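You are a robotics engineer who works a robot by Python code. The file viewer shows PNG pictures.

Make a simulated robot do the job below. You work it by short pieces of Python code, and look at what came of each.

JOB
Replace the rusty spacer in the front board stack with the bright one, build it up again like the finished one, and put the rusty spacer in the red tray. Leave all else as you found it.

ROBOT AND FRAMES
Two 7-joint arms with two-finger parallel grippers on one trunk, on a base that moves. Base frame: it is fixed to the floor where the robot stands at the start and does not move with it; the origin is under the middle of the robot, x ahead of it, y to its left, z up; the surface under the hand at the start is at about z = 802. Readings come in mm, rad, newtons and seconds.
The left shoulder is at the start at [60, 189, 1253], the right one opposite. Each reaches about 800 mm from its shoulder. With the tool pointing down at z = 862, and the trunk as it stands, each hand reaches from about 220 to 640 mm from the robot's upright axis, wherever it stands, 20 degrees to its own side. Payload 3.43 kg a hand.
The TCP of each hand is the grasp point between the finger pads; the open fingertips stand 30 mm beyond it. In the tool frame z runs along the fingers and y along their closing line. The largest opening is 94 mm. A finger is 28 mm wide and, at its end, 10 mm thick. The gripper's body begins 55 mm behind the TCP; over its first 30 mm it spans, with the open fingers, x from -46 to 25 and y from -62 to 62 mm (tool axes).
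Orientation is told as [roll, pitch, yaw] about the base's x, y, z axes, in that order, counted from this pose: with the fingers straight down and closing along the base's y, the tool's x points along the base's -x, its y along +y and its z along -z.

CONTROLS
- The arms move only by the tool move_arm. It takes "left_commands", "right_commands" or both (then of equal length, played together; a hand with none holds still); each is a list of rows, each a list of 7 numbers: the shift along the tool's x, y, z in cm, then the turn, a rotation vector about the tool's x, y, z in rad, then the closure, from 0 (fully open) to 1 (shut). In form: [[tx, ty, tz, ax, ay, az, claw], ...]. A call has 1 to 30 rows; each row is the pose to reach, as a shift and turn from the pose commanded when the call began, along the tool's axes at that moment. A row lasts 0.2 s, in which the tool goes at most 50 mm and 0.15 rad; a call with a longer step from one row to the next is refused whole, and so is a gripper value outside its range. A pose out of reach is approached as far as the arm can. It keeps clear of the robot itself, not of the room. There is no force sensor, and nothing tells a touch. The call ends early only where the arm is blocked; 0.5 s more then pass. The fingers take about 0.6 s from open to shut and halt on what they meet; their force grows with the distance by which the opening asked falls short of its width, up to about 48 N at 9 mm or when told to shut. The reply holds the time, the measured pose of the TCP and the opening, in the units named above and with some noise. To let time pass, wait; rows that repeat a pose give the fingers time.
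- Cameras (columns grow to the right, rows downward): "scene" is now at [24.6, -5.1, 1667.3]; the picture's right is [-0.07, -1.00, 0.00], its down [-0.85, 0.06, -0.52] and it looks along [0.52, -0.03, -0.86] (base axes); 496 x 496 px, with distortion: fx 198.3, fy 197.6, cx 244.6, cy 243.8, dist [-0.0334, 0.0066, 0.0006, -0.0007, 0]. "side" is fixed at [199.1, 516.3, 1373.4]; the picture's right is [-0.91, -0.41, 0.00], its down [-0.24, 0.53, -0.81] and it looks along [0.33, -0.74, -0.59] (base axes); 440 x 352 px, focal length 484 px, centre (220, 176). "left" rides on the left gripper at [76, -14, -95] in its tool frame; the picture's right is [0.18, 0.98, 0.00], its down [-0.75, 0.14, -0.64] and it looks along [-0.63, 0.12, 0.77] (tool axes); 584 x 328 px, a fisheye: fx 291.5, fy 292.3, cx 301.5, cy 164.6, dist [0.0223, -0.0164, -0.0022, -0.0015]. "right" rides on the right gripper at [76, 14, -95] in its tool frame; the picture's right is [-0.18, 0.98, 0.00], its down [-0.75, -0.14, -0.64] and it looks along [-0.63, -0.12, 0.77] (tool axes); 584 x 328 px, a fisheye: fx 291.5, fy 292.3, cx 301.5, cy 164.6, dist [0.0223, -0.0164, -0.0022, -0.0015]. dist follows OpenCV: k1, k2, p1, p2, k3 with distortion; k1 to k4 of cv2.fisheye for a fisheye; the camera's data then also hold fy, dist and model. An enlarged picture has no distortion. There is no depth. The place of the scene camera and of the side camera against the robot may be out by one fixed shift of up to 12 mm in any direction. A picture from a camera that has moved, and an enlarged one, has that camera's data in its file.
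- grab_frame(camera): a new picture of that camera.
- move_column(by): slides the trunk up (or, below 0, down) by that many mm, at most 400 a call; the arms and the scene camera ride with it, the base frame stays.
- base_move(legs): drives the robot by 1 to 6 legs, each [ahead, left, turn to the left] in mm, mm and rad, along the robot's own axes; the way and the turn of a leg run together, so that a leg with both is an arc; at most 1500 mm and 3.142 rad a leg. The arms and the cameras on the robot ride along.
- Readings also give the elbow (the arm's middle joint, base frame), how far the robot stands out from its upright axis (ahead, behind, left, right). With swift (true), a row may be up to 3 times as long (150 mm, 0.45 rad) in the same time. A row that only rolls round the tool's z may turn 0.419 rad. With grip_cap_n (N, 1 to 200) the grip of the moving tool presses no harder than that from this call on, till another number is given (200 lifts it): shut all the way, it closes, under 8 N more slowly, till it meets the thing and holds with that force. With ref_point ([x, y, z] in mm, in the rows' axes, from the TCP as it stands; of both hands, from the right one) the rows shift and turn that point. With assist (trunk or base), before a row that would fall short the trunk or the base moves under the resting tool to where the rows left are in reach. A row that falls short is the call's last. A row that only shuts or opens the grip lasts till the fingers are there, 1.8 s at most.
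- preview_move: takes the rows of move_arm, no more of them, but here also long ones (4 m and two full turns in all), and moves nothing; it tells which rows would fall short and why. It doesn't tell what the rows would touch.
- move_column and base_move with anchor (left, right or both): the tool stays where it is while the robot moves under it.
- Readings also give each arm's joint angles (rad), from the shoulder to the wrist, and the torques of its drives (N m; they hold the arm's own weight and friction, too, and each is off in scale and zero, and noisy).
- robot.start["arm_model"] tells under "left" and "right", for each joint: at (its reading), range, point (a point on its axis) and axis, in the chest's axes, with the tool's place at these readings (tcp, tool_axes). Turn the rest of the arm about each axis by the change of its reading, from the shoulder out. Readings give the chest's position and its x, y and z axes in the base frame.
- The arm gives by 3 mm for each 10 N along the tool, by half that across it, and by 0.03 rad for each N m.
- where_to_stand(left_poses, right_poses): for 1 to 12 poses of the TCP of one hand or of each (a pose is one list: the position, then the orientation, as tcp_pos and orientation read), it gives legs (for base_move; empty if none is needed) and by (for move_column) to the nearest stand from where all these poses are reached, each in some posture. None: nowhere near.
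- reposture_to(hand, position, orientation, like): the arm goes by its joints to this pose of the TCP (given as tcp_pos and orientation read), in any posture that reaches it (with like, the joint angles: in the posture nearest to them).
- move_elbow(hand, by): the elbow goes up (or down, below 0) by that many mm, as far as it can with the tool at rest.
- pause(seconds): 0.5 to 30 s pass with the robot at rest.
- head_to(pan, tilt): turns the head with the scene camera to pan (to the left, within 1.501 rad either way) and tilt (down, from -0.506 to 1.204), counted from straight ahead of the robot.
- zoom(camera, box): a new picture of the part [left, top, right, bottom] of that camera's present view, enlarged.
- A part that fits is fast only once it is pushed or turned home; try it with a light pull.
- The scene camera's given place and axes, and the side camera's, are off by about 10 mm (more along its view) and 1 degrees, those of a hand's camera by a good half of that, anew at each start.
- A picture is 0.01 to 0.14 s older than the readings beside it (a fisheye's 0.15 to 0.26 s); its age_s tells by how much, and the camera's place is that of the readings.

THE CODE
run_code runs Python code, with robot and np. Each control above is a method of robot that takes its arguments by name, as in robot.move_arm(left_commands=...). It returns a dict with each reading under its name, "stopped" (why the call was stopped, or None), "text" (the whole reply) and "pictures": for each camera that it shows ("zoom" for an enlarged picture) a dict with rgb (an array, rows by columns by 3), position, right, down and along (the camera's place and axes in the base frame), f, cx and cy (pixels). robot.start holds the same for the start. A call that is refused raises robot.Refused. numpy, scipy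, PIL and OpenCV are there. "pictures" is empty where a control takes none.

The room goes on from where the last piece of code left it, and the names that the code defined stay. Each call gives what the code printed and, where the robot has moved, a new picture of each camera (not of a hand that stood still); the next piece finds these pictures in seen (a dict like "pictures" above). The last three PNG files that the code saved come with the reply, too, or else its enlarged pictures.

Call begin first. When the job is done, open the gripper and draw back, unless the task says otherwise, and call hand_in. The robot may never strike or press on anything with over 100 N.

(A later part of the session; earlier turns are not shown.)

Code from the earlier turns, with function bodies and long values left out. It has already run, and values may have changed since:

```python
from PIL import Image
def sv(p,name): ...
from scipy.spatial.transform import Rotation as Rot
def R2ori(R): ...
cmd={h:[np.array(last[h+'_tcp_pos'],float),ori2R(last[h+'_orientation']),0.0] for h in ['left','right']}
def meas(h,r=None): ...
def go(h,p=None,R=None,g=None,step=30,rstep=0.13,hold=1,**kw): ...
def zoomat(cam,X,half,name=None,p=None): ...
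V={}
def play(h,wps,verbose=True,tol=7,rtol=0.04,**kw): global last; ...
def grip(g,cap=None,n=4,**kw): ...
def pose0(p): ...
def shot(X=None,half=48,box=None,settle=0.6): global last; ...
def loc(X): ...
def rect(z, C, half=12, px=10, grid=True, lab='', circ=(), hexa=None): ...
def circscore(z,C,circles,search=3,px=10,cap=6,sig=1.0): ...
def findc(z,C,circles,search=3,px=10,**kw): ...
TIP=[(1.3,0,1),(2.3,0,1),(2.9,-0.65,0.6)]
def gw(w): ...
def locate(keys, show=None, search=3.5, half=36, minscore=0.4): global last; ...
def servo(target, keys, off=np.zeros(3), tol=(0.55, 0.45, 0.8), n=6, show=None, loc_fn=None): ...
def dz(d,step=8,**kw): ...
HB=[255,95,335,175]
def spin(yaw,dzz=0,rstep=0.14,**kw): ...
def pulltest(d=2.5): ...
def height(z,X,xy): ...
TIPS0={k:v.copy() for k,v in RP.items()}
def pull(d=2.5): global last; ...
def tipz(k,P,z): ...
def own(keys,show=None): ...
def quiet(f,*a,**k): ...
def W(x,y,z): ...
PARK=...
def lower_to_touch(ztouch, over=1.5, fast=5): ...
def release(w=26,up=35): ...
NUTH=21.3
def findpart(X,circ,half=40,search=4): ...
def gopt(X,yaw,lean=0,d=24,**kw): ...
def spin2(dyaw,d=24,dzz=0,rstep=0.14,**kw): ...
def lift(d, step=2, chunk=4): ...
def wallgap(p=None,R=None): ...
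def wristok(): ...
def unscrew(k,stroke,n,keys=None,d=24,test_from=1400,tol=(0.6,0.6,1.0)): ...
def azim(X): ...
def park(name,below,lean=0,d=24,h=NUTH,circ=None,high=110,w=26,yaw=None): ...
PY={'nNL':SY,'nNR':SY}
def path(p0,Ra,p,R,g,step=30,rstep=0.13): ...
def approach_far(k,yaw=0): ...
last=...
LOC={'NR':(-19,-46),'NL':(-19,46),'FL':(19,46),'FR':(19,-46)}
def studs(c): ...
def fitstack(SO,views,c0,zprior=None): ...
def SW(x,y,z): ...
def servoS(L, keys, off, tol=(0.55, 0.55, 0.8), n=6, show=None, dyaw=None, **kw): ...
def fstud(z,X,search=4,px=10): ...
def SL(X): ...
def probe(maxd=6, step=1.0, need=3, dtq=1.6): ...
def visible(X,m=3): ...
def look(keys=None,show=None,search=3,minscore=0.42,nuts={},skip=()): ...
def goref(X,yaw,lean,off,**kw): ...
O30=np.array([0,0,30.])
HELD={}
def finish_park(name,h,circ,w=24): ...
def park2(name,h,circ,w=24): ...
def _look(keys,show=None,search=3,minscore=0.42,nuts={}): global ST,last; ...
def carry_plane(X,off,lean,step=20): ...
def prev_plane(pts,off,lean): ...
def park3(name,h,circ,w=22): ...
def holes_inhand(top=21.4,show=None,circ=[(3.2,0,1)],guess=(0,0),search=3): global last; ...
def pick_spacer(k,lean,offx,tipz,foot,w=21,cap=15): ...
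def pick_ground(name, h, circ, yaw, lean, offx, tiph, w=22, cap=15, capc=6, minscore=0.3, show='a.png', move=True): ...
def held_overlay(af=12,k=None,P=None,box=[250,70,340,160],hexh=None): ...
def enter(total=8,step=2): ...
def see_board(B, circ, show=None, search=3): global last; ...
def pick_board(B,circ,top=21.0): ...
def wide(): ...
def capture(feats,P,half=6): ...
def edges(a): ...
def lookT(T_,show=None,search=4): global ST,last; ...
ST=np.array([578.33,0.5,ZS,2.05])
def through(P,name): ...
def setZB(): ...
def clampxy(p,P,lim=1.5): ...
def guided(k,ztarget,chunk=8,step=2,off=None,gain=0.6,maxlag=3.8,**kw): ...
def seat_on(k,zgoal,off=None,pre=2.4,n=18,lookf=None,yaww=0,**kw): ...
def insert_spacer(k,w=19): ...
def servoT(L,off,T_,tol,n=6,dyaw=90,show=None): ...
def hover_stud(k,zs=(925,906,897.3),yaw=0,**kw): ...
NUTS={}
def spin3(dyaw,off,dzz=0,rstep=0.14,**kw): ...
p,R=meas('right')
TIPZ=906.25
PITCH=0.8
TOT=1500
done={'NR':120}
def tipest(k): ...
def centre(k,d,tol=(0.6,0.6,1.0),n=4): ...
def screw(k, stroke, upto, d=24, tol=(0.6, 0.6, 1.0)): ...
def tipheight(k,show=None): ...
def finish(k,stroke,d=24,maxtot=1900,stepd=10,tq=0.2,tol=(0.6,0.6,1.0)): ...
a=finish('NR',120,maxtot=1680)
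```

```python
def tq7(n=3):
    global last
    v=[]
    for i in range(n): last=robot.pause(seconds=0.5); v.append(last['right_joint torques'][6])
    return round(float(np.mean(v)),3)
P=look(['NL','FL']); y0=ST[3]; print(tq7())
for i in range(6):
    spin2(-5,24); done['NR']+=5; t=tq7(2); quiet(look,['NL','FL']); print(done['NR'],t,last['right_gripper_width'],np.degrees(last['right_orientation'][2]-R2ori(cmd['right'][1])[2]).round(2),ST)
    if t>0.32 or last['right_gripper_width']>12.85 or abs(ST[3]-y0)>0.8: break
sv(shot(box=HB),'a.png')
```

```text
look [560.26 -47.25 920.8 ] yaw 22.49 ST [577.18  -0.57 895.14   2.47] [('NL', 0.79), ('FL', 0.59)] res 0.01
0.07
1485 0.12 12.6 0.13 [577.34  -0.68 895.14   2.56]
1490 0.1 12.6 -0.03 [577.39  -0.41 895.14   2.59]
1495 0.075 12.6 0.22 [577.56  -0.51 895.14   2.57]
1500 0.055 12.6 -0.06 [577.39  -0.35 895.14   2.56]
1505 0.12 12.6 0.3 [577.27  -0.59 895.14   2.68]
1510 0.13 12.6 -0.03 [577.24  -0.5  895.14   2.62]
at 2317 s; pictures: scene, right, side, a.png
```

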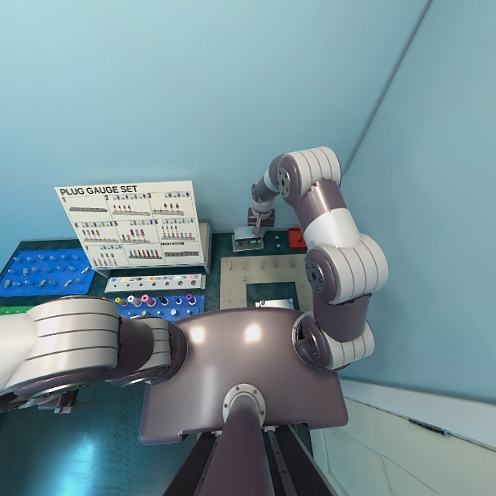

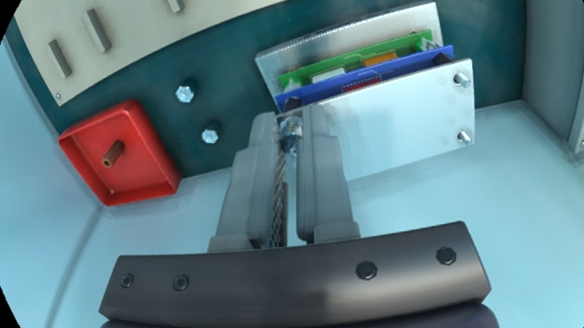

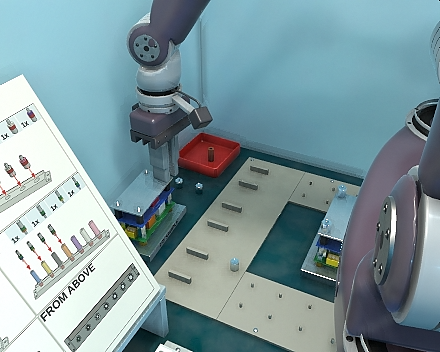

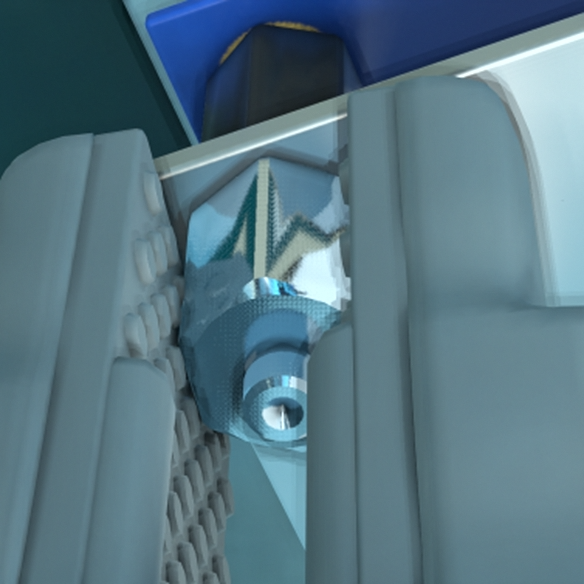

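```python
y0=ST[3]
for i in range(5):
    spin2(-10,24); done['NR']+=10; t=last['right_joint torques'][6]; w=last['right_gripper_width']; lg=np.degrees(last['right_orientation'][2]-R2ori(cmd['right'][1])[2]).round(2)
    try: quiet(look,['NL','FL','FR'])
    except AssertionError: print('no studs')
    print(done['NR'],t,w,lg,ST)
    if t>0.36 or w>12.85 or abs(ST[3]-y0)>1.0: break
sv(shot(box=HB),'a.png')
```

```text
1520 0.27 12.6 0.35 [577.29  -0.49 895.14   2.66]
1530 0.25 12.6 0.38 [577.3   -0.59 895.14   2.48]
1540 0.24 12.7 0.7 [577.08  -0.62 895.14   2.49]
1550 0.23 12.7 0.55 [576.59  -0.28 895.14   2.5 ]
1560 0.29 12.7 0.53 [577.02   0.01 895.14   2.51]
at 2324 s; pictures: scene, right, side, a.png
```

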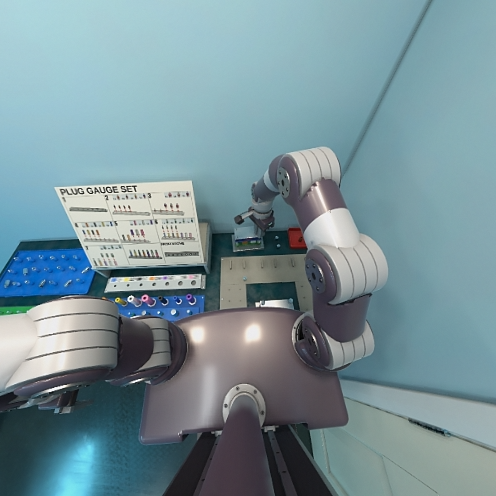

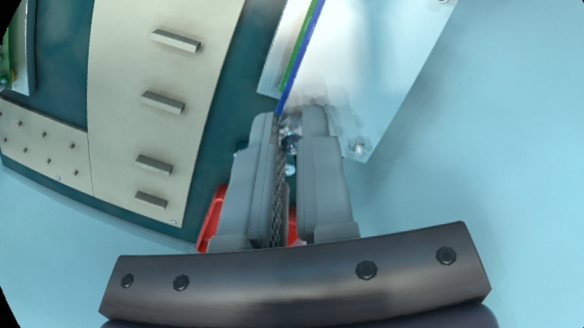

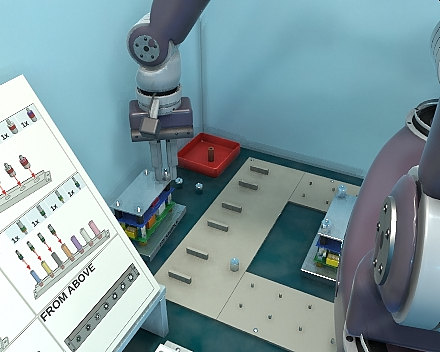

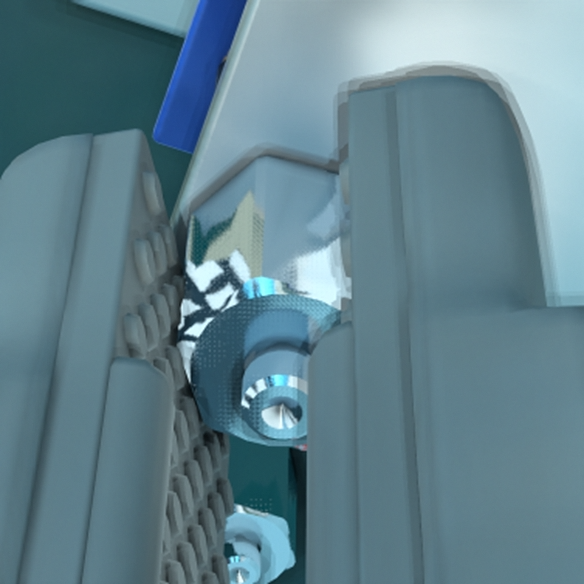

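```python
grip(gw(24),n=3,verbose=False); dz(35,step=8,verbose=False); NUTS['NR']=TIPZ
gopt([545,-5,945],ST[3],0,24,g=0,verbose=False); tipheight('NR')
gopt([555,-20,945],ST[3]+60,0,24,verbose=False); tipheight('NR')
gopt([520,-5,925],ST[3],0,24,verbose=False); tipheight('NR')
P=look(nuts=NUTS); z=shot(SW(0,0,870),85); sv(z,'a.png')
```

```text
look [544.21  -4.76 968.2 ] yaw 2.44 ST [576.84   0.03 895.14   2.54] [('FR', 0.76), ('NL', 0.87), ('FL', 0.79)] res 0.01
NR tip z 906.69 side [-0.01 -0.01] 0.57
 look [553.99 -20.56 969.06] yaw 62.62 ST [576.41  -0.01 895.14   2.44] [('FR', 0.82), ('NL', 0.78), ('FL', 0.78)] res 0.02
NR tip z 907.06 side [ 0.1  -0.16] 0.59
 look [519.42  -5.91 949.25] yaw 2.68 ST [576.9   -0.45 895.14   2.41] [('FR', 0.72), ('FL', 0.62)] res 0.02
NR tip z 906.64 side [-0.04 -0.09] 0.59
 look [519.64  -6.06 949.17] yaw 2.68 ST [577.08  -0.68 895.14   2.47] [('NR', 0.57), ('FR', 0.72), ('NL', 0.77), ('FL', 0.6)] res 0.07
at 2337 s; pictures: scene, right, side, a.png
```

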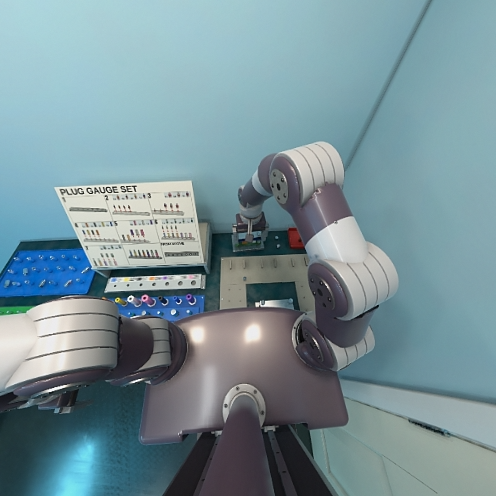

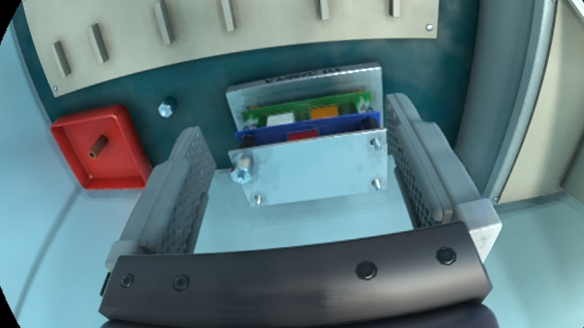

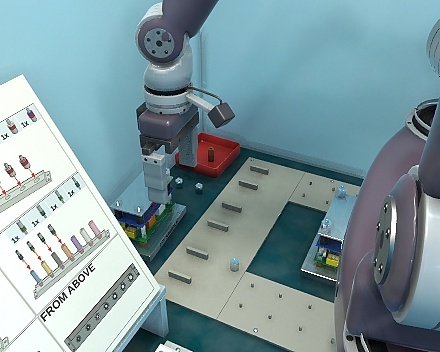

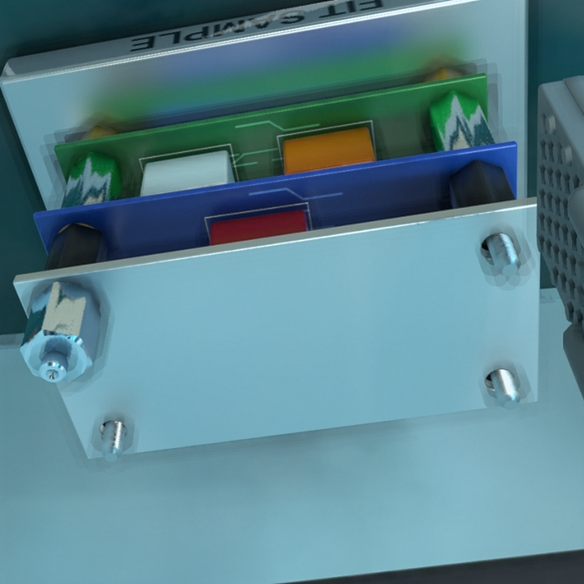

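```python
z=V['stud']; X0=np.array([*TIPS0['NL'][:2],895.0]); X,s=fstud(z,X0,3); Y=height(z,X,X0); print(Y,s,'difference',TIPZ-Y[2])
rect(z,X,half=8,px=15,circ=(1.5,)).save('a.png')
```

```text
[558.16  44.6  894.5 ] 0.8356300619037826 difference 11.748948512262132
at 2337 s; pictures: a.png
```

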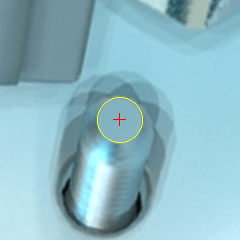

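```python
TIPZ=906.8; NUTS['NR']=TIPZ; print(last['chest position'])
def fetch_far(name,lean,tiph):
    X=PARK[name]; grip(gw(23),n=3,verbose=False)
    gopt([545,-80,945],azim([545,-80]),lean,30,verbose=False); carry_plane(X+[0,0,125],O30,lean)
    h0,h1=pick_ground(name,NUTH,TIP,PY[name],lean,5*np.sin(np.radians(lean)),tiph,w=23,cap=30,minscore=0.42,show='b.png')
    HELD.update(af=13,hexh=16.6); print(last['right_joint angles'])
    lift(8,step=2); dz(118,step=20,verbose=False); print(last['right_joint angles'])
fetch_far('nFL',15,7)
carry_plane(SW(8,46,930),HELD['foot'],15)
YS=28-ST[3]
im=hover_stud('FL',yaw=YS,skip=('FL',),nuts=NUTS); im.save('a.png')
```

```text
[89.2, 52.1, 1142.2]
 carried [-0.016, 0.195, 0.649, 1.806, 0.017, 0.229, -0.017]
 at [ 541.44 -132.74  802.  ] err [ 0.23  0.01 -0.72] 2
 at [ 539.33 -132.05  802.  ] err [-0.2  -0.16  0.01] 2
right at [ 533.6 -132.3  838.3] ypr [  0.97 -14.9    0.17] err [-0.97 -1.58 -0.9 ] rerr [2.87 1.84 5.47] w 12.2
foot in hand [ 3.25  0.   36.36]
[-0.014, 0.389, 0.932, 1.538, 0.15, 0.023, -0.152]
[-0.016, 0.124, 0.695, 1.77, 0.009, 0.29, -0.01]
 carried [-0.398, 0.368, 0.579, 1.489, 0.009, 0.445, -0.012]
[ 0.18 -0.21 -0.18] [577.11  -0.51 895.14   2.44]
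 look [589.32  43.65 934.26] yaw 28.14 ST [576.57  -0.23 895.14   2.46] [('NR', 0.52), ('FR', 0.71), ('NL', 0.71)] res 0.07
 look [588.49  42.92 933.74] yaw 28.10 ST [576.25  -1.15 895.14   2.46] [('NR', 0.53), ('FR', 0.73), ('NL', 0.66)] res 0.07
 look [587.63  41.56 933.68] yaw 28.12 ST [576.39  -1.35 895.14   2.48] [('NR', 0.54), ('FR', 0.76), ('NL', 0.67)] res 0.04
 look [587.63  42.38 933.82] yaw 28.24 ST [576.42  -1.08 895.14   2.48] [('NR', 0.54), ('FR', 0.75), ('NL', 0.6)] res 0.06
servo err [ 0.3   0.25 -0.55] yaw 0.00 after 3
[ 0.3   0.25 -0.55] [0.086, 0.405] 11.9
at 2375 s; pictures: scene, right, side, b.png, a.png
```

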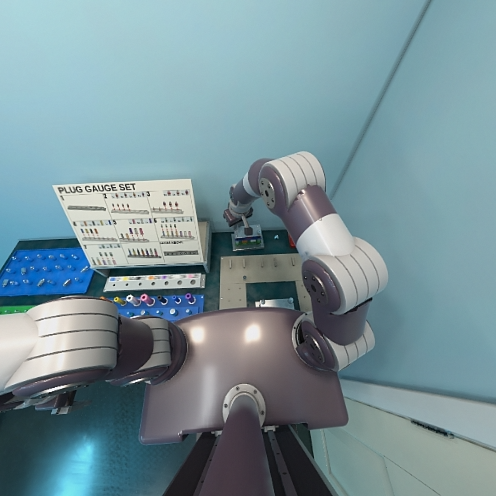

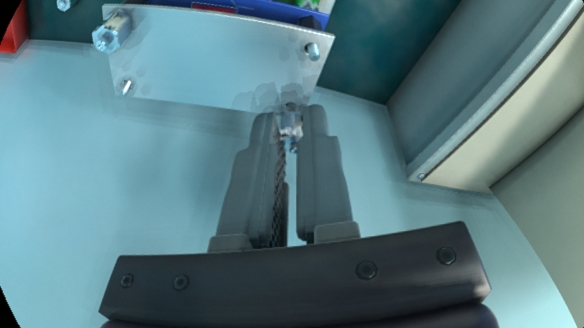

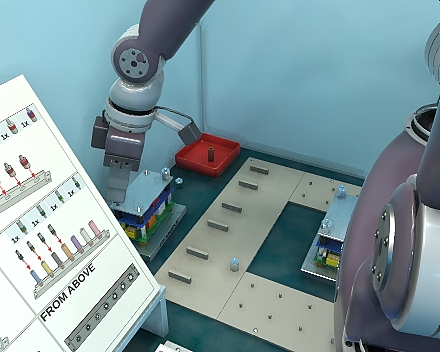

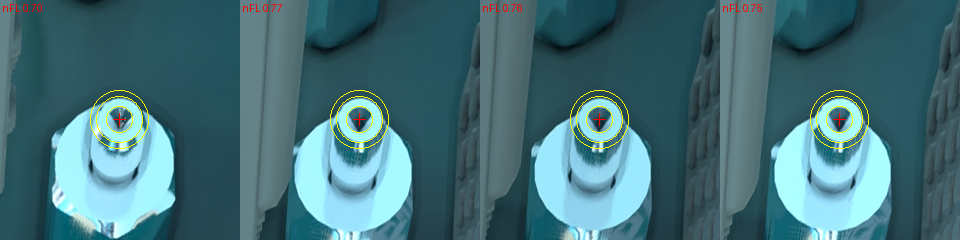

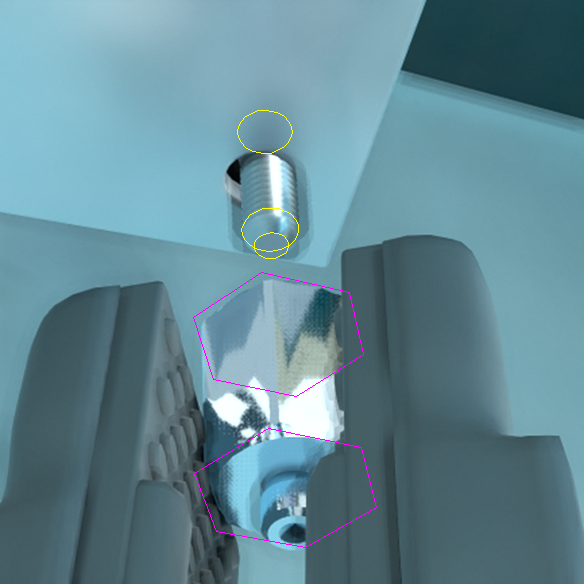

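```python
def fix_nut():
    z=shot(box=[255,100,325,170]); p,R=pose0(z); z['pose']=(p,R); T0=p+R@HELD['foot']+[0,0,NUTH]
    X,s=findc(z,T0,TIP,search=2); d=R.T@(X-T0); print('tip offset in hand',d,round(float(s),2))
    return d,s,rect(z,X,half=10,px=20,circ=(1.3,2.3))
d,s,im=fix_nut(); im.save('b.png')
if s>0.4: HELD['foot']=HELD['foot']+d
held_overlay(af=13,hexh=16.6).save('a.png')
```

```text
tip offset in hand [ 0.57  0.59 -0.15] 0.44
at 2376 s; pictures: scene, side, b.png, a.png
```

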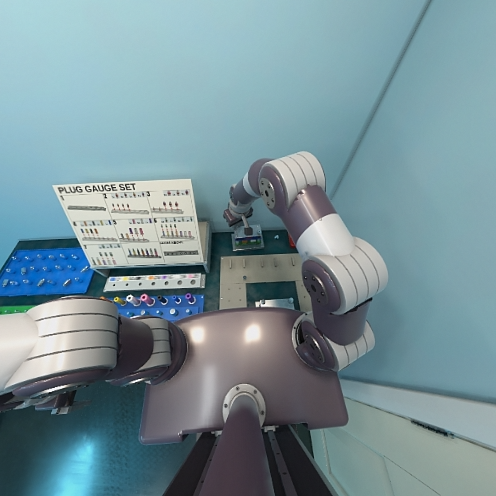

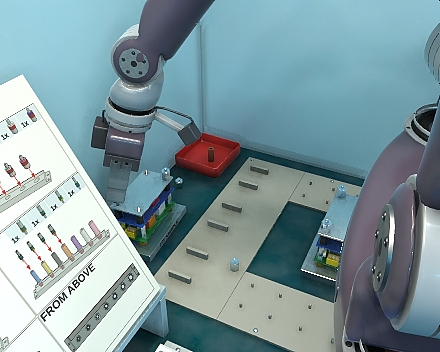

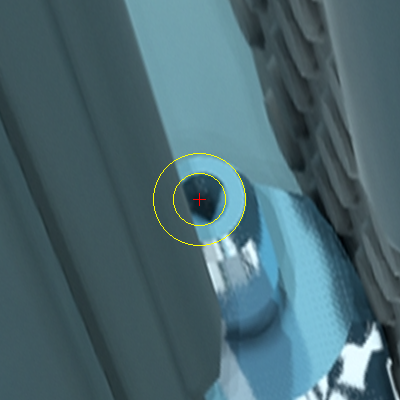

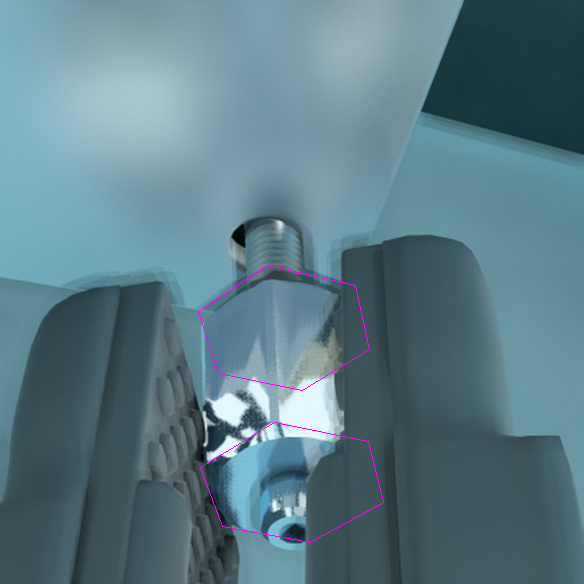

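```python
HELD['foot'][0]-=0.45
def start_nut(k,stroke,d):
    kw=dict(skip=(k,),nuts=NUTS); a,b=LOC[k]
    P,e=quiet(servoS,(a,b,897.2),None,HELD['foot'],tol=(0.55,0.55,1.0),n=4,**kw); print(e)
    assert seat_on(k,890.5,**kw)
    assert probe(7); P=look(**kw); F=SL(P[0]+P[1]@HELD['foot']); print('foot',F); assert F[2]<889.5
    p=cmd['right'][0].copy(); p[:2]=(p[:2]+P[0][:2])/2; p[2]=max(p[2],P[0][2]-2.0); go('right',p,verbose=False,step=1.5)
    off=P[1].T@(SW(a,b,898)-P[0]); print('axis in hand',off)
    spin3(-stroke,off,-PITCH*stroke/360); done[k]=stroke; print(last['right_tcp_pos'],last['right_gripper_width'],last['right_joint torques'])
    dz(2.0,step=1,verbose=False); free=pull(2.5); dz(-2.5,step=1.5,verbose=False); return not free
caught=start_nut('FL',60,25); print('caught',caught)
sv(zoomat('side',SW(19,46,895),25),'c.png')
```

```text
[-0.3  -0.18 -0.67]
 seat_on FAILED [((0.4, -0.1, 897.9), 1.9), ((0.5, -0.5, 897.9), 2.4), ((0.4, -0.7, 897.9), 2.3), 'wiggle', ((-0.9, 0.5, 897.9), 2.5), 'wiggle', ((-2.2, -0.3, 895.4), -0.0), ((-2.7, 0.1, 893.8), -0.1), ((-2.7, -0.1, 892.6), 0.3), ((-2.7, -0.6, 891.5), 0.8), ((-2.7, -0.5, 891.5), 2.4), ((-2.7, -0.5, 891.5), 2.4), 'wiggle', ((-2.7, -0.6, 891.5), 2.4), 'wiggle', ((-2.7, -0.6, 891.5), 2.4), 'wiggle', ((-2.6, -0.5, 891.4), 2.3), 'wiggle', ((-2.6, -0.5, 891.5), 2.5), 'wiggle', ((-2.6, -0.6, 891.5), 2.4), 'wiggle', ((-2.7, -0.6, 891.4), 2.4), 'wiggle', ((-2.7, -0.6, 891.4), 2.4), 'wiggle', ((-2.7, -0.6, 891.5), 2.4), 'wiggle']
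Traceback (most recent call last):
  File "code127", line 12, in <module>
    caught=start_nut('FL',60,25); print('caught',caught)
  File "code127", line 6, in start_nut
    assert seat_on(k,890.5,**kw)
           ~~~~~~~^^^^^^^^^^^^^^
AssertionError
at 2419 s; pictures: scene, right, side, 3949_zoom.png, 3950_zoom.png, 3951_zoom.png
```

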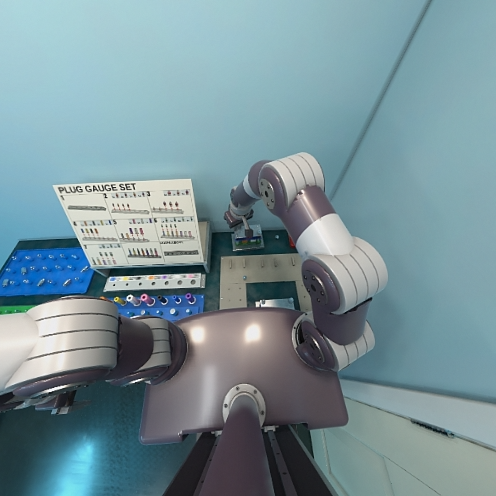

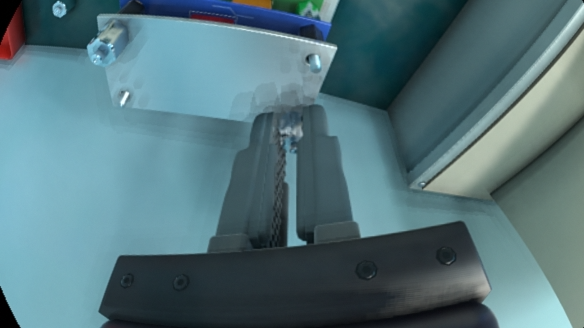

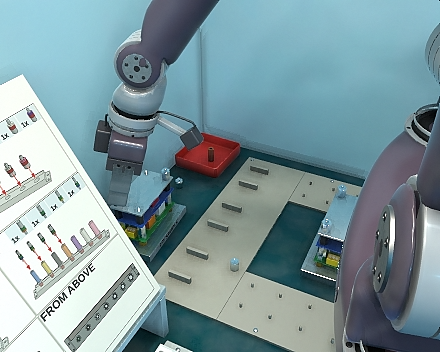

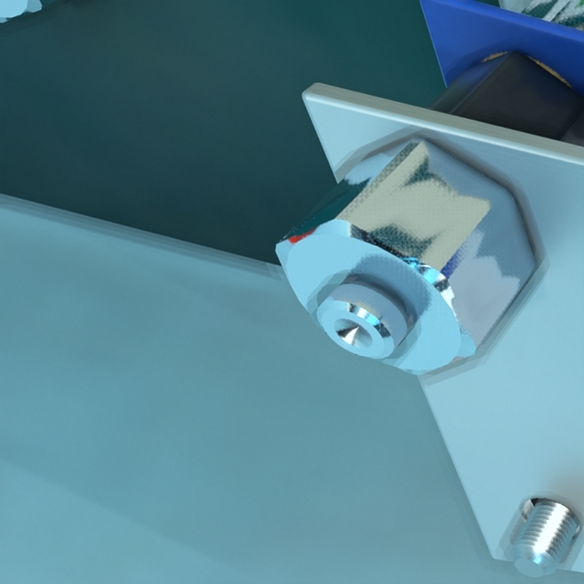

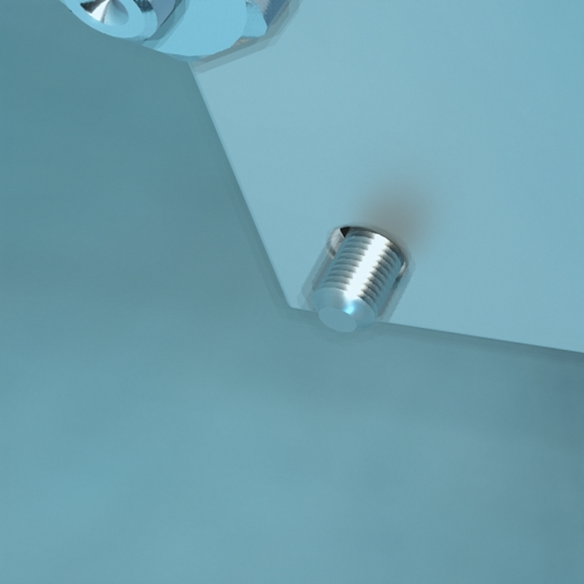

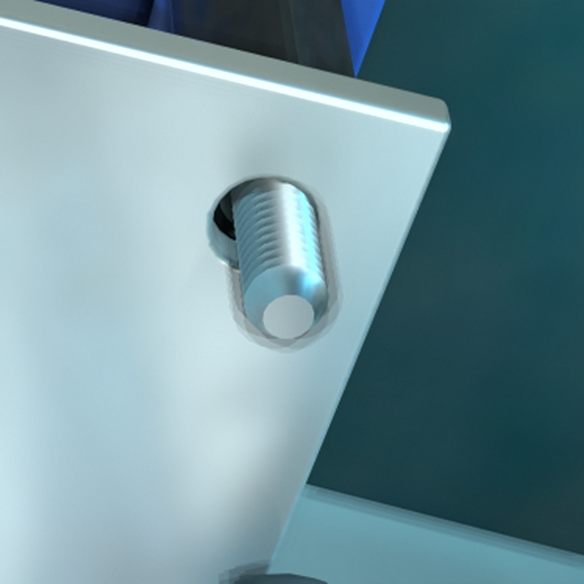

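```python
import inspect
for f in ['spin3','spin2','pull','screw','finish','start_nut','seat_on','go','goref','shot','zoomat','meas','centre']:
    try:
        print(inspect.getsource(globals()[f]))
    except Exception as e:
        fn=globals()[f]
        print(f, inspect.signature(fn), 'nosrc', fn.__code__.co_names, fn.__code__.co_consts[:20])
```

```text
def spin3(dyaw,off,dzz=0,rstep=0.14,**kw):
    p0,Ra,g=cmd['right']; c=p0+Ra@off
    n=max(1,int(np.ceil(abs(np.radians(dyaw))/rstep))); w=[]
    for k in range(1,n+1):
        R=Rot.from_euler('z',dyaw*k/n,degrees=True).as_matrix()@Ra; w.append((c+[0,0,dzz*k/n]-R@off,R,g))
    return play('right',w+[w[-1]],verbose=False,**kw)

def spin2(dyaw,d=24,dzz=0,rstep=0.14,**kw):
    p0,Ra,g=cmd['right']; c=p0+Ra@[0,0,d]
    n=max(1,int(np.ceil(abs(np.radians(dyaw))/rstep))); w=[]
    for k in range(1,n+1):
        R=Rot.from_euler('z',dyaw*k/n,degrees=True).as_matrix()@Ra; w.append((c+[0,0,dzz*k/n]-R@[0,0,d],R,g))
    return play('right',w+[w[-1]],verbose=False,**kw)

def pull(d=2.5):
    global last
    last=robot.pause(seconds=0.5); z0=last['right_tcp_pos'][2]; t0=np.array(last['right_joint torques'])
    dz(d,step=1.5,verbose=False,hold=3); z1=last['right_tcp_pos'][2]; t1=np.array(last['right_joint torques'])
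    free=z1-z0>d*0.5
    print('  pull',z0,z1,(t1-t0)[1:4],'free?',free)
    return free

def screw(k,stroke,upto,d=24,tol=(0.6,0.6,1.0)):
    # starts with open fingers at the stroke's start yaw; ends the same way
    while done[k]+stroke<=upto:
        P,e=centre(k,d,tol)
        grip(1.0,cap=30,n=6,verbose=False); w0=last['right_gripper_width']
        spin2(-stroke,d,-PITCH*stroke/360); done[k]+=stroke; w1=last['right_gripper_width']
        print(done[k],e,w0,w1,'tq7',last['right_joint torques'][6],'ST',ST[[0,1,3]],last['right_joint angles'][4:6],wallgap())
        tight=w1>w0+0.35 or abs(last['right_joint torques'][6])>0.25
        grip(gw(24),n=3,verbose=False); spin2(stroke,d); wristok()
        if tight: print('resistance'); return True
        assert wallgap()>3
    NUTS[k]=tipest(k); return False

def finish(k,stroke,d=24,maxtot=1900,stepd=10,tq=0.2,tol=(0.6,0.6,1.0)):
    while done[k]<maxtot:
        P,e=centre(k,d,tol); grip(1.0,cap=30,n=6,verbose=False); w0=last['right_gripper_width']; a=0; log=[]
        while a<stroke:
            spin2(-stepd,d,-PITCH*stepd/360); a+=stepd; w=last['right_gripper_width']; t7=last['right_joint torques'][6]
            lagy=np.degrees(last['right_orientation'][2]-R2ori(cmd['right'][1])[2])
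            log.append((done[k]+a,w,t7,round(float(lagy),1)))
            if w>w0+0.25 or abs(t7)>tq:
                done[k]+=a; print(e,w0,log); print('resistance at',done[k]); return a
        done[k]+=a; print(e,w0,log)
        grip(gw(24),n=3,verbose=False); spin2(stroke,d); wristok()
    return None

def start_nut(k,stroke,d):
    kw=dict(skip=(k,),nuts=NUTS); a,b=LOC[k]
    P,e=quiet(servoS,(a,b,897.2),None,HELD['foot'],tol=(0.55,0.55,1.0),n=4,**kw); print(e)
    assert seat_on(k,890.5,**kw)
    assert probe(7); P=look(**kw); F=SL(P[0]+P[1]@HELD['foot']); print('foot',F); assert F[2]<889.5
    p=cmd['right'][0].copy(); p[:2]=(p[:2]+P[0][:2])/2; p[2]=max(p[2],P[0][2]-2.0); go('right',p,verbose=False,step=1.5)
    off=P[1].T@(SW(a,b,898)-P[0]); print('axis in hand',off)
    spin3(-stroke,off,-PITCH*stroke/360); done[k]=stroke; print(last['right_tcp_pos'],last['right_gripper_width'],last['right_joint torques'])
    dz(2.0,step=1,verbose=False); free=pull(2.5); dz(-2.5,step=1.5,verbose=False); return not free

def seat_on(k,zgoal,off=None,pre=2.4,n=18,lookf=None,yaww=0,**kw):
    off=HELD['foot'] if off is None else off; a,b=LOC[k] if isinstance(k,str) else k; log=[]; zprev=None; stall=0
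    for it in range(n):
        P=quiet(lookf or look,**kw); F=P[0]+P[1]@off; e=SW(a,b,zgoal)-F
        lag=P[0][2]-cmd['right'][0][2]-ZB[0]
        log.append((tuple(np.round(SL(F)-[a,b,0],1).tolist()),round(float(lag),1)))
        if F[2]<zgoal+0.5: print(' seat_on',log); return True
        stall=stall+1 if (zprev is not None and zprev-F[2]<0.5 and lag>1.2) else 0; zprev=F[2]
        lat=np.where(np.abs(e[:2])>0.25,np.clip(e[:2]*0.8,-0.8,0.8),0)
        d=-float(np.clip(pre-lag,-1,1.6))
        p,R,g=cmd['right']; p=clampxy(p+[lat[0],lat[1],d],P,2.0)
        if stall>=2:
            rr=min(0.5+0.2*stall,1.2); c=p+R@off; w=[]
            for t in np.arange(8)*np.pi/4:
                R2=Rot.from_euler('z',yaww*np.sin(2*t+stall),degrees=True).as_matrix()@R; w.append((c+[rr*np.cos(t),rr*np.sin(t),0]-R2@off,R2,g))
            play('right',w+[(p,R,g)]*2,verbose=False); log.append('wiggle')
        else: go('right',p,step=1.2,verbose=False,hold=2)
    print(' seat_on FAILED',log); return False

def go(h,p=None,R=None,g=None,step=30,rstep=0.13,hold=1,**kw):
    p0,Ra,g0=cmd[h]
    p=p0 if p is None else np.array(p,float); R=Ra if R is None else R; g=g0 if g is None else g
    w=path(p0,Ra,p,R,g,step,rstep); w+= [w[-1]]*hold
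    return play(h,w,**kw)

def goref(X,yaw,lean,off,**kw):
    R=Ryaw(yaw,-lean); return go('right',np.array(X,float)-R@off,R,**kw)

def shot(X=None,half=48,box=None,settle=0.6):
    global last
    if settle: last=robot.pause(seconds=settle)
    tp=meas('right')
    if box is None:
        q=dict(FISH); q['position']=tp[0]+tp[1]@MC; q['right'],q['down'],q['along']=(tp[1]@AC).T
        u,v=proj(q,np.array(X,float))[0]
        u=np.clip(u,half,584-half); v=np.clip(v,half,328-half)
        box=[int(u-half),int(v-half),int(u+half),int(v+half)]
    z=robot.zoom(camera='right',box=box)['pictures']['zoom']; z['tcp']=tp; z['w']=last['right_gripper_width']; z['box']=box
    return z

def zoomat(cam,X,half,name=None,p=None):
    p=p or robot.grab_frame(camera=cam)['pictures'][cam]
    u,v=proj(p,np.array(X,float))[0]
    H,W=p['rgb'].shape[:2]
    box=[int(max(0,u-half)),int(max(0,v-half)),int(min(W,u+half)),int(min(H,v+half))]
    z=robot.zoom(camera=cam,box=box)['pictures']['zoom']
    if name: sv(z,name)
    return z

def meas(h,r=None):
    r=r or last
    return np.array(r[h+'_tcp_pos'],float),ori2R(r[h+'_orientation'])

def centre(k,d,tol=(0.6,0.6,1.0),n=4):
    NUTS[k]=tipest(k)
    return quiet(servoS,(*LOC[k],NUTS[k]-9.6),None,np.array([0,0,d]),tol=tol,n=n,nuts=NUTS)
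at 2419 s; pictures: none, as the robot has not moved
```

```python
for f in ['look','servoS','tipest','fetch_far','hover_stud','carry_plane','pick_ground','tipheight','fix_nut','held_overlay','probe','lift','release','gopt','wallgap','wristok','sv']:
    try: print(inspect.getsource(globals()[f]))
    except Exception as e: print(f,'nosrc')
last=robot.pause(seconds=0.5)
print(cmd['right'][0], last['right_tcp_pos'], last['right_orientation'], last['right_gripper_width'], last['right_joint torques'], last['right_joint angles'])
print(HELD, LOC, ST, NUTS, done)
z=shot(SW(*LOC['FL'],895),half=60); sv(z,'a')
z2=zoomat('side',SW(*LOC['FL'],895),36,'b')
```

```text
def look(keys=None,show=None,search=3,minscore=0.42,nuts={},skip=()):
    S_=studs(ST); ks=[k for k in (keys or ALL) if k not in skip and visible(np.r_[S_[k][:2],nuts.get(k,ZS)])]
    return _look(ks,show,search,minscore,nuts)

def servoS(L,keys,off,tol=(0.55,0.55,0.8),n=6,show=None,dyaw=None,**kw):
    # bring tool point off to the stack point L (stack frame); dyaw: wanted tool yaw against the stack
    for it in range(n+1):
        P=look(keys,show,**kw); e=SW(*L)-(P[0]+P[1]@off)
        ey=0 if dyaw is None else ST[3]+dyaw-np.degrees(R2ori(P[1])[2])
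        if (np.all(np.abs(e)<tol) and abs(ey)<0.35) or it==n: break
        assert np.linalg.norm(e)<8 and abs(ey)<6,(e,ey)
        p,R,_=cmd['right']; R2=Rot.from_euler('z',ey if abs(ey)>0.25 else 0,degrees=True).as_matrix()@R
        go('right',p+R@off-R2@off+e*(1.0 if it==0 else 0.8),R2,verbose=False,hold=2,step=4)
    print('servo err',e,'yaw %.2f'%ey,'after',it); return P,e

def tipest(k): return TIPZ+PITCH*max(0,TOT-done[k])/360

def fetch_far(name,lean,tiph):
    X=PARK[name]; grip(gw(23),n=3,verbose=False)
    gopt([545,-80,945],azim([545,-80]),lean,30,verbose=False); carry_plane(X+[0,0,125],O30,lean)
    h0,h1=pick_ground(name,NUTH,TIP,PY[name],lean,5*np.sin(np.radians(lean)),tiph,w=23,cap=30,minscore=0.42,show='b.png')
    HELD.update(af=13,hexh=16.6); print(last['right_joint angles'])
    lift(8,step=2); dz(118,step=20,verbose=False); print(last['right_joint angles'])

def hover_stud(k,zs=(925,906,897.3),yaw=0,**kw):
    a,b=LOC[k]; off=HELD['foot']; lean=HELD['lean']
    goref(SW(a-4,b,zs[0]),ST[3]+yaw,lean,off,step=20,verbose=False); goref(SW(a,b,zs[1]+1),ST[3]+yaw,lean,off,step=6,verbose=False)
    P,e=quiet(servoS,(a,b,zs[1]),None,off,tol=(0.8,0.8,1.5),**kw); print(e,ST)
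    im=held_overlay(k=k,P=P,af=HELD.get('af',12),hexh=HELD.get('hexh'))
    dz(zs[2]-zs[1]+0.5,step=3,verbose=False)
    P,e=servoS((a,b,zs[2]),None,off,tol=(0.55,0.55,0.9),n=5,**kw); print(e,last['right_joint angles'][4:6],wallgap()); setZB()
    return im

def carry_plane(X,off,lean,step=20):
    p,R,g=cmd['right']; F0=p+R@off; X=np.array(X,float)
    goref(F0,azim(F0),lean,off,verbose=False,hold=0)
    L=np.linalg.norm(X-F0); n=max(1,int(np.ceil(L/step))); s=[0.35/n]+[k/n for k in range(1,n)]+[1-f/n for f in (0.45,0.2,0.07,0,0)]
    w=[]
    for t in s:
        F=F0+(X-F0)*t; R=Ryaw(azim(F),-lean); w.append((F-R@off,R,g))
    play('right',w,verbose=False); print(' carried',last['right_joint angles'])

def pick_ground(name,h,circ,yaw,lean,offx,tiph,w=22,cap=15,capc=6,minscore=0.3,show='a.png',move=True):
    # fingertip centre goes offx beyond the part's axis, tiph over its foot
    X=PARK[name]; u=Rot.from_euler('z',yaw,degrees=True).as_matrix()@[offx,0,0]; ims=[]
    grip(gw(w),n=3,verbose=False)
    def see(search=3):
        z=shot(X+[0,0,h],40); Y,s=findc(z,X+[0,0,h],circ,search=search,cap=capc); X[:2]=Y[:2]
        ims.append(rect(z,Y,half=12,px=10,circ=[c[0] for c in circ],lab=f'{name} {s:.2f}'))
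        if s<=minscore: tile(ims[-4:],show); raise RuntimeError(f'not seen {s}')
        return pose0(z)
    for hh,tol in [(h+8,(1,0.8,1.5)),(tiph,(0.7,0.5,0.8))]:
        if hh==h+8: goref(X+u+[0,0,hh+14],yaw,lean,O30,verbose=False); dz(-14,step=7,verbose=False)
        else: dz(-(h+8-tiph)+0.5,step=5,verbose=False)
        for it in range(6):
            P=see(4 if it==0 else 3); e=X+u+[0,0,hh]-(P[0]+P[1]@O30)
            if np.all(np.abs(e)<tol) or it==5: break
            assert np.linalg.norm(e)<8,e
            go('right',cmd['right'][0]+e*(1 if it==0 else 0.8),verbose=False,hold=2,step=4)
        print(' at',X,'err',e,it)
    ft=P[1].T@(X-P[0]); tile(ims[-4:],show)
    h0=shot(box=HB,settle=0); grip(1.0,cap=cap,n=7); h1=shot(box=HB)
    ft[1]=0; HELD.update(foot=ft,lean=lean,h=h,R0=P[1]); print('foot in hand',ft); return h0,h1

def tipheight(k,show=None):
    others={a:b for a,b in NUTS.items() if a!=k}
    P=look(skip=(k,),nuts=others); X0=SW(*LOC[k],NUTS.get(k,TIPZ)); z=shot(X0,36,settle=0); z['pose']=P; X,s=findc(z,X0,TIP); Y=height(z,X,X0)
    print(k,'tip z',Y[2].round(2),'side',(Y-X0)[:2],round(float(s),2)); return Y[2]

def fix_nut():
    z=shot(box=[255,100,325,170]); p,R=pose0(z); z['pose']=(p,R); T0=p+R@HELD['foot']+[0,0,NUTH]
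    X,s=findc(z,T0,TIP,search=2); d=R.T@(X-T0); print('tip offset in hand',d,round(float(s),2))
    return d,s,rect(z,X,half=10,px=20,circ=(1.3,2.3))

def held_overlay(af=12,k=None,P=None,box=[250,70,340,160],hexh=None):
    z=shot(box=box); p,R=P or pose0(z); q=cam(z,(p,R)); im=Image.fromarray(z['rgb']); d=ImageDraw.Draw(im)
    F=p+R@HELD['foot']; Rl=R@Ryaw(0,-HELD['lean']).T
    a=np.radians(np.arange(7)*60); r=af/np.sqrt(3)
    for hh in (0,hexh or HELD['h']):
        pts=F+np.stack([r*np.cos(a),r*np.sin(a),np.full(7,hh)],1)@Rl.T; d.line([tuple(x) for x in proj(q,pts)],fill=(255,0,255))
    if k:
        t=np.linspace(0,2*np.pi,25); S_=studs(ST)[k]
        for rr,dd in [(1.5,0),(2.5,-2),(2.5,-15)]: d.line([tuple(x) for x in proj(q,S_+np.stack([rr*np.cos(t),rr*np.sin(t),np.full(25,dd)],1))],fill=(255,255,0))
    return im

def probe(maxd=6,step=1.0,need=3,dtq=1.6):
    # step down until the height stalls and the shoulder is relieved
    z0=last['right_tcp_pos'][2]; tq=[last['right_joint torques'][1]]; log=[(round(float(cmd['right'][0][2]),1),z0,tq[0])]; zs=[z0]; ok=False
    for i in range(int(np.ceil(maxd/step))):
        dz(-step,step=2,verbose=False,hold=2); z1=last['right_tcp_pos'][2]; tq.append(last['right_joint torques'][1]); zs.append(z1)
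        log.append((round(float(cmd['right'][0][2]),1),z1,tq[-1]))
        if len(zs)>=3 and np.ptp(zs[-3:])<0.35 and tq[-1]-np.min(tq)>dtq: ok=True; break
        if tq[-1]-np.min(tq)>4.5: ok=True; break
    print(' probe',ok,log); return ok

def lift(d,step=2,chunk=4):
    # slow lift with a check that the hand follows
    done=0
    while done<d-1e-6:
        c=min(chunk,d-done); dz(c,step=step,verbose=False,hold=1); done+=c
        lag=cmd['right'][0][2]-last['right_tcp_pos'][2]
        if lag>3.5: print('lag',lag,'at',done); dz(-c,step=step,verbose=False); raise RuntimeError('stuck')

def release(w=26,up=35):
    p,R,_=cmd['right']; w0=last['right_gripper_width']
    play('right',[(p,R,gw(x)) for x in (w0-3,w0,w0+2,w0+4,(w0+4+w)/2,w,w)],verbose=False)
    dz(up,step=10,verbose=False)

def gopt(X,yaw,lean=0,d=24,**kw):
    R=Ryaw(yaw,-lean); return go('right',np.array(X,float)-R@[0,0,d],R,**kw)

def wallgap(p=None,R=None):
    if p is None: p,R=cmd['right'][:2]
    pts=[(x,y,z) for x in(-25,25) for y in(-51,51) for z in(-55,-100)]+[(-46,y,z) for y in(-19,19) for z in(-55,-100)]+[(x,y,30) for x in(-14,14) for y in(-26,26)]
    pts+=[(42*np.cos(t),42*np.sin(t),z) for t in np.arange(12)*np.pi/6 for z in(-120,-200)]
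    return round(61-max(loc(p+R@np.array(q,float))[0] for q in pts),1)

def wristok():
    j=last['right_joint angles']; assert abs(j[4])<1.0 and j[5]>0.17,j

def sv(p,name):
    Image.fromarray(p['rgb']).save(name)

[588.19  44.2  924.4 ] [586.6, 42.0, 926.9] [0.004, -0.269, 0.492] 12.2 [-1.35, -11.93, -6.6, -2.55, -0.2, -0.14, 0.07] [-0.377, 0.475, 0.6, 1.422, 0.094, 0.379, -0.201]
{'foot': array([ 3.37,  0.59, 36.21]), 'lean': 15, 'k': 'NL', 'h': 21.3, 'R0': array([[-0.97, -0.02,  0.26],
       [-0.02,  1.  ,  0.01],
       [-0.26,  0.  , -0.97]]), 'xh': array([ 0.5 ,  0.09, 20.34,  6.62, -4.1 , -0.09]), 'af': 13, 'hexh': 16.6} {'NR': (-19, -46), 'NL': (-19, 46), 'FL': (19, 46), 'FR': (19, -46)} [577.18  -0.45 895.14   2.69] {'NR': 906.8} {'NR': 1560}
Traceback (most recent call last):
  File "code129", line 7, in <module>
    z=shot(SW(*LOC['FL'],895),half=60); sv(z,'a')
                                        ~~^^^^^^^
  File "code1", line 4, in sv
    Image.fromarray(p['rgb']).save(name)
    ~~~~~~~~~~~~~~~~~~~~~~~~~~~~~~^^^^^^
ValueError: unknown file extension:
at 2420 s; pictures: scene, side, 3956_zoom.png
```

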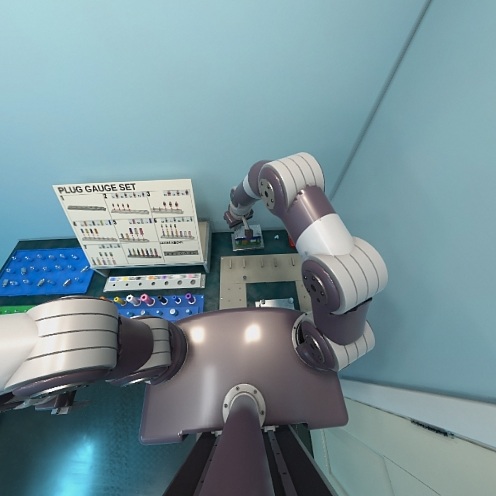

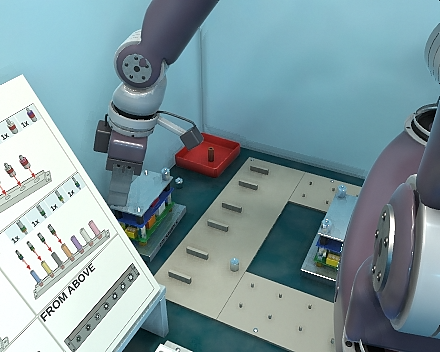

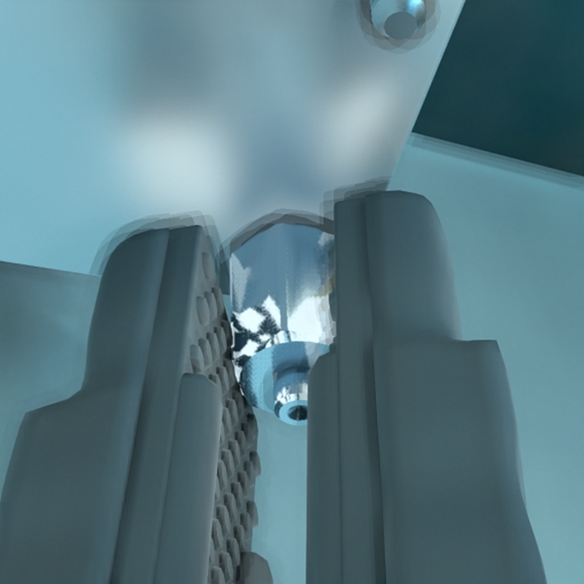

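```python
P=look(skip=('FL',),nuts=NUTS); print(ST)
z=shot(box=[255,100,325,170]); z['pose']=P
F=P[0]+P[1]@HELD['foot']; print('model foot',SL(F))
X0=SW(*LOC['FL'],888.3+NUTH)
X,s=findc(z,X0,TIP,search=3); Y=height(z,X,X0); print('tip',SL(X),SL(Y),s)
im=rect(z,X,half=10,px=20,circ=(1.3,2.3)); im.save('a.png') if hasattr(im,'save') else Image.fromarray(im).save('a.png')
z2=zoomat('side',SW(*LOC['FL'],895),36,'b.png')
# finger tip corners
for x in (-14,14):
    print(SL(P[0]+P[1]@np.array([x,0,30.])))
```

```text
look [586.1   41.95 927.37] yaw 28.24 ST [577.07  -0.54 895.14   2.55] [('NR', 0.55), ('FR', 0.73), ('NL', 0.5)] res 0.08
[577.07  -0.54 895.14   2.55]
model foot [ 16.31  45.43 891.55]
tip [ 19.75  46.25 909.6 ] [ 18.99  46.02 910.21] 0.4670031587048007
[ 30.19  51.43 902.14]
[  5.85  39.73 894.73]
at 2421 s; pictures: scene, side, a.png, b.png
```

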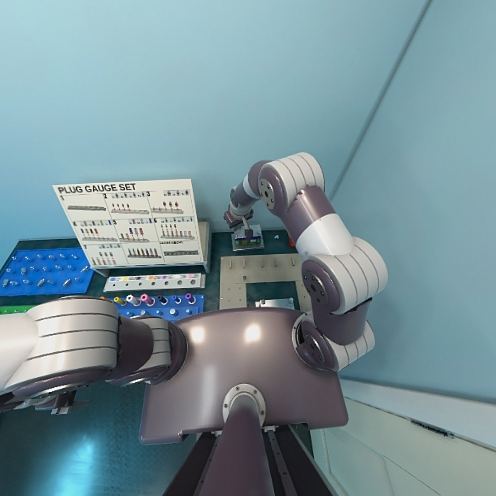

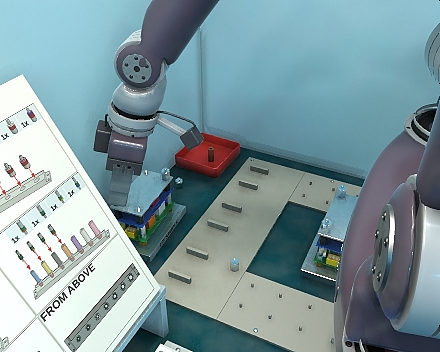

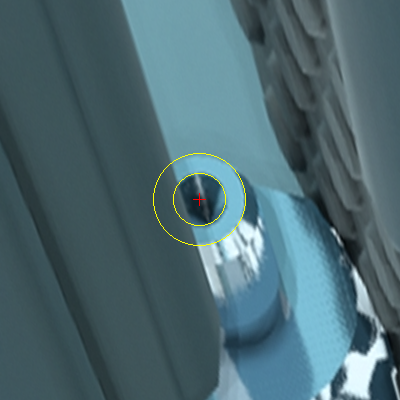

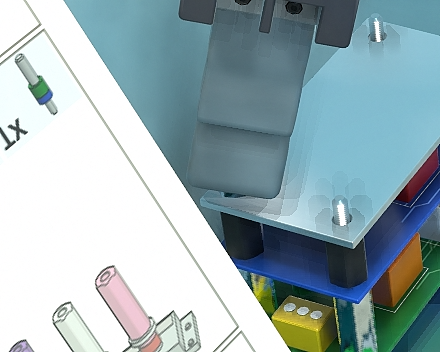

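```python
k='FL'; a,b=LOC[k]
HELD['foot']=P[1].T@(SW(a,b,910.2-NUTH)-P[0]); print(HELD['foot'])
pm=np.array(last['right_tcp_pos'])
p=cmd['right'][0].copy(); p[:2]=(0.3*p[:2]+0.7*pm[:2]); p[2]=max(p[2],pm[2]-2.0); go('right',p,verbose=False,step=1.5)
print(cmd['right'][0],last['right_tcp_pos'],last['right_joint torques'])
P=look(skip=('FL',),nuts=NUTS)
off=P[1].T@(SW(a,b,898)-P[0]); print('axis in hand',off)
spin3(-60,off,-PITCH*60/360); done[k]=60; print(last['right_tcp_pos'],last['right_gripper_width'],last['right_joint torques'],wallgap())
dz(2.0,step=1,verbose=False); free=pull(2.5); dz(-2.5,step=1.5,verbose=False)
z=shot(SW(a,b,900),half=60); sv(z,'a.png')
```

```text
[ 1.49 -0.08 39.48]
[587.08  42.66 924.9 ] [586.6, 42.0, 926.9] [-1.33, -12.07, -6.75, -2.71, -0.13, -0.12, 0.04]
 look [586.06  41.92 927.38] yaw 28.23 ST [577.03  -0.58 895.14   2.54] [('NR', 0.56), ('FR', 0.73), ('NL', 0.49)] res 0.06
axis in hand [-0.91 -0.07 30.72]
[585.6, 51.3, 926.7] 12.2 [-1.85, -12.46, -6.94, -3.11, -0.04, 0.04, 0.06] 15.3
  pull 926.7 926.7 [-3.09 -3.14 -2.02] free? False
at 2428 s; pictures: scene, right, side, a.png
```

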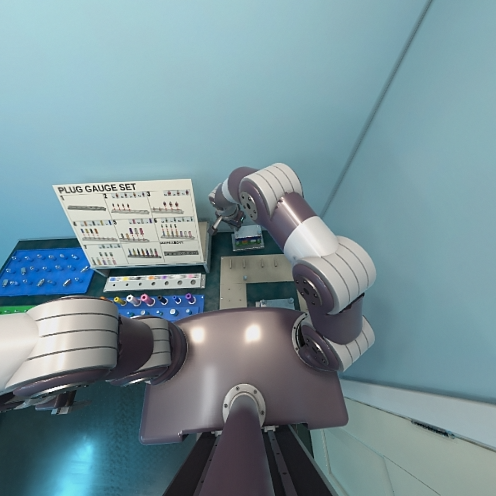

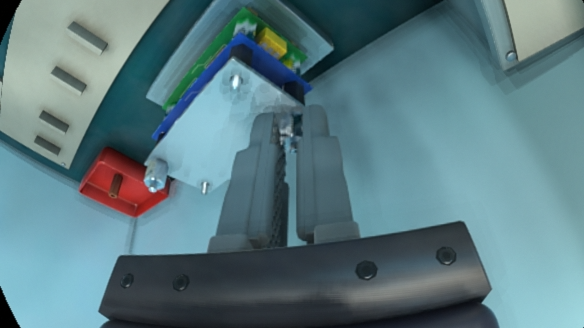

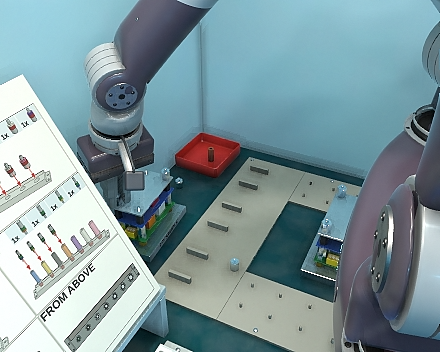

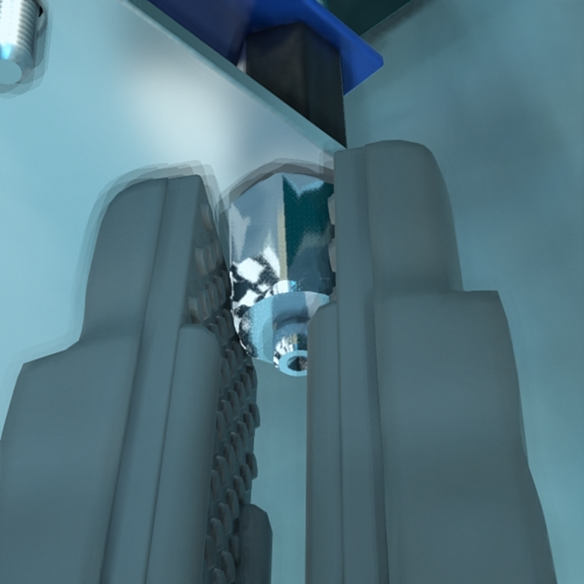

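```python
import time
grip(gw(24),n=3,verbose=False); spin3(60,off); wristok()
t=time.time()
r=screw('FL',60,300,d=25,tol=(.7,.7,1)); print(r,done,time.time()-t)
z=shot(SW(a,b,900),half=60); sv(z,'a.png')
```

```text
120 [-0.12  0.28  0.62] 12.4 12.4 tq7 0.12 ST [576.9   -0.09   2.6 ] [-0.394, 0.62] 12.7
180 [0.19 0.63 0.79] 12.3 12.3 tq7 0.1 ST [577.05  -0.63   2.36] [-0.391, 0.63] 12.0
240 [ 0.16  0.47 -0.2 ] 12.6 12.6 tq7 0.05 ST [577.27   0.17   1.95] [-0.394, 0.62] 12.0
300 [-0.6   0.21  0.99] 12.5 12.5 tq7 0.09 ST [577.67   0.3    1.78] [-0.398, 0.618] 10.9
False {'NR': 1560, 'FL': 300} 107.2602334022522
at 2468 s; pictures: scene, right, side, a.png
```

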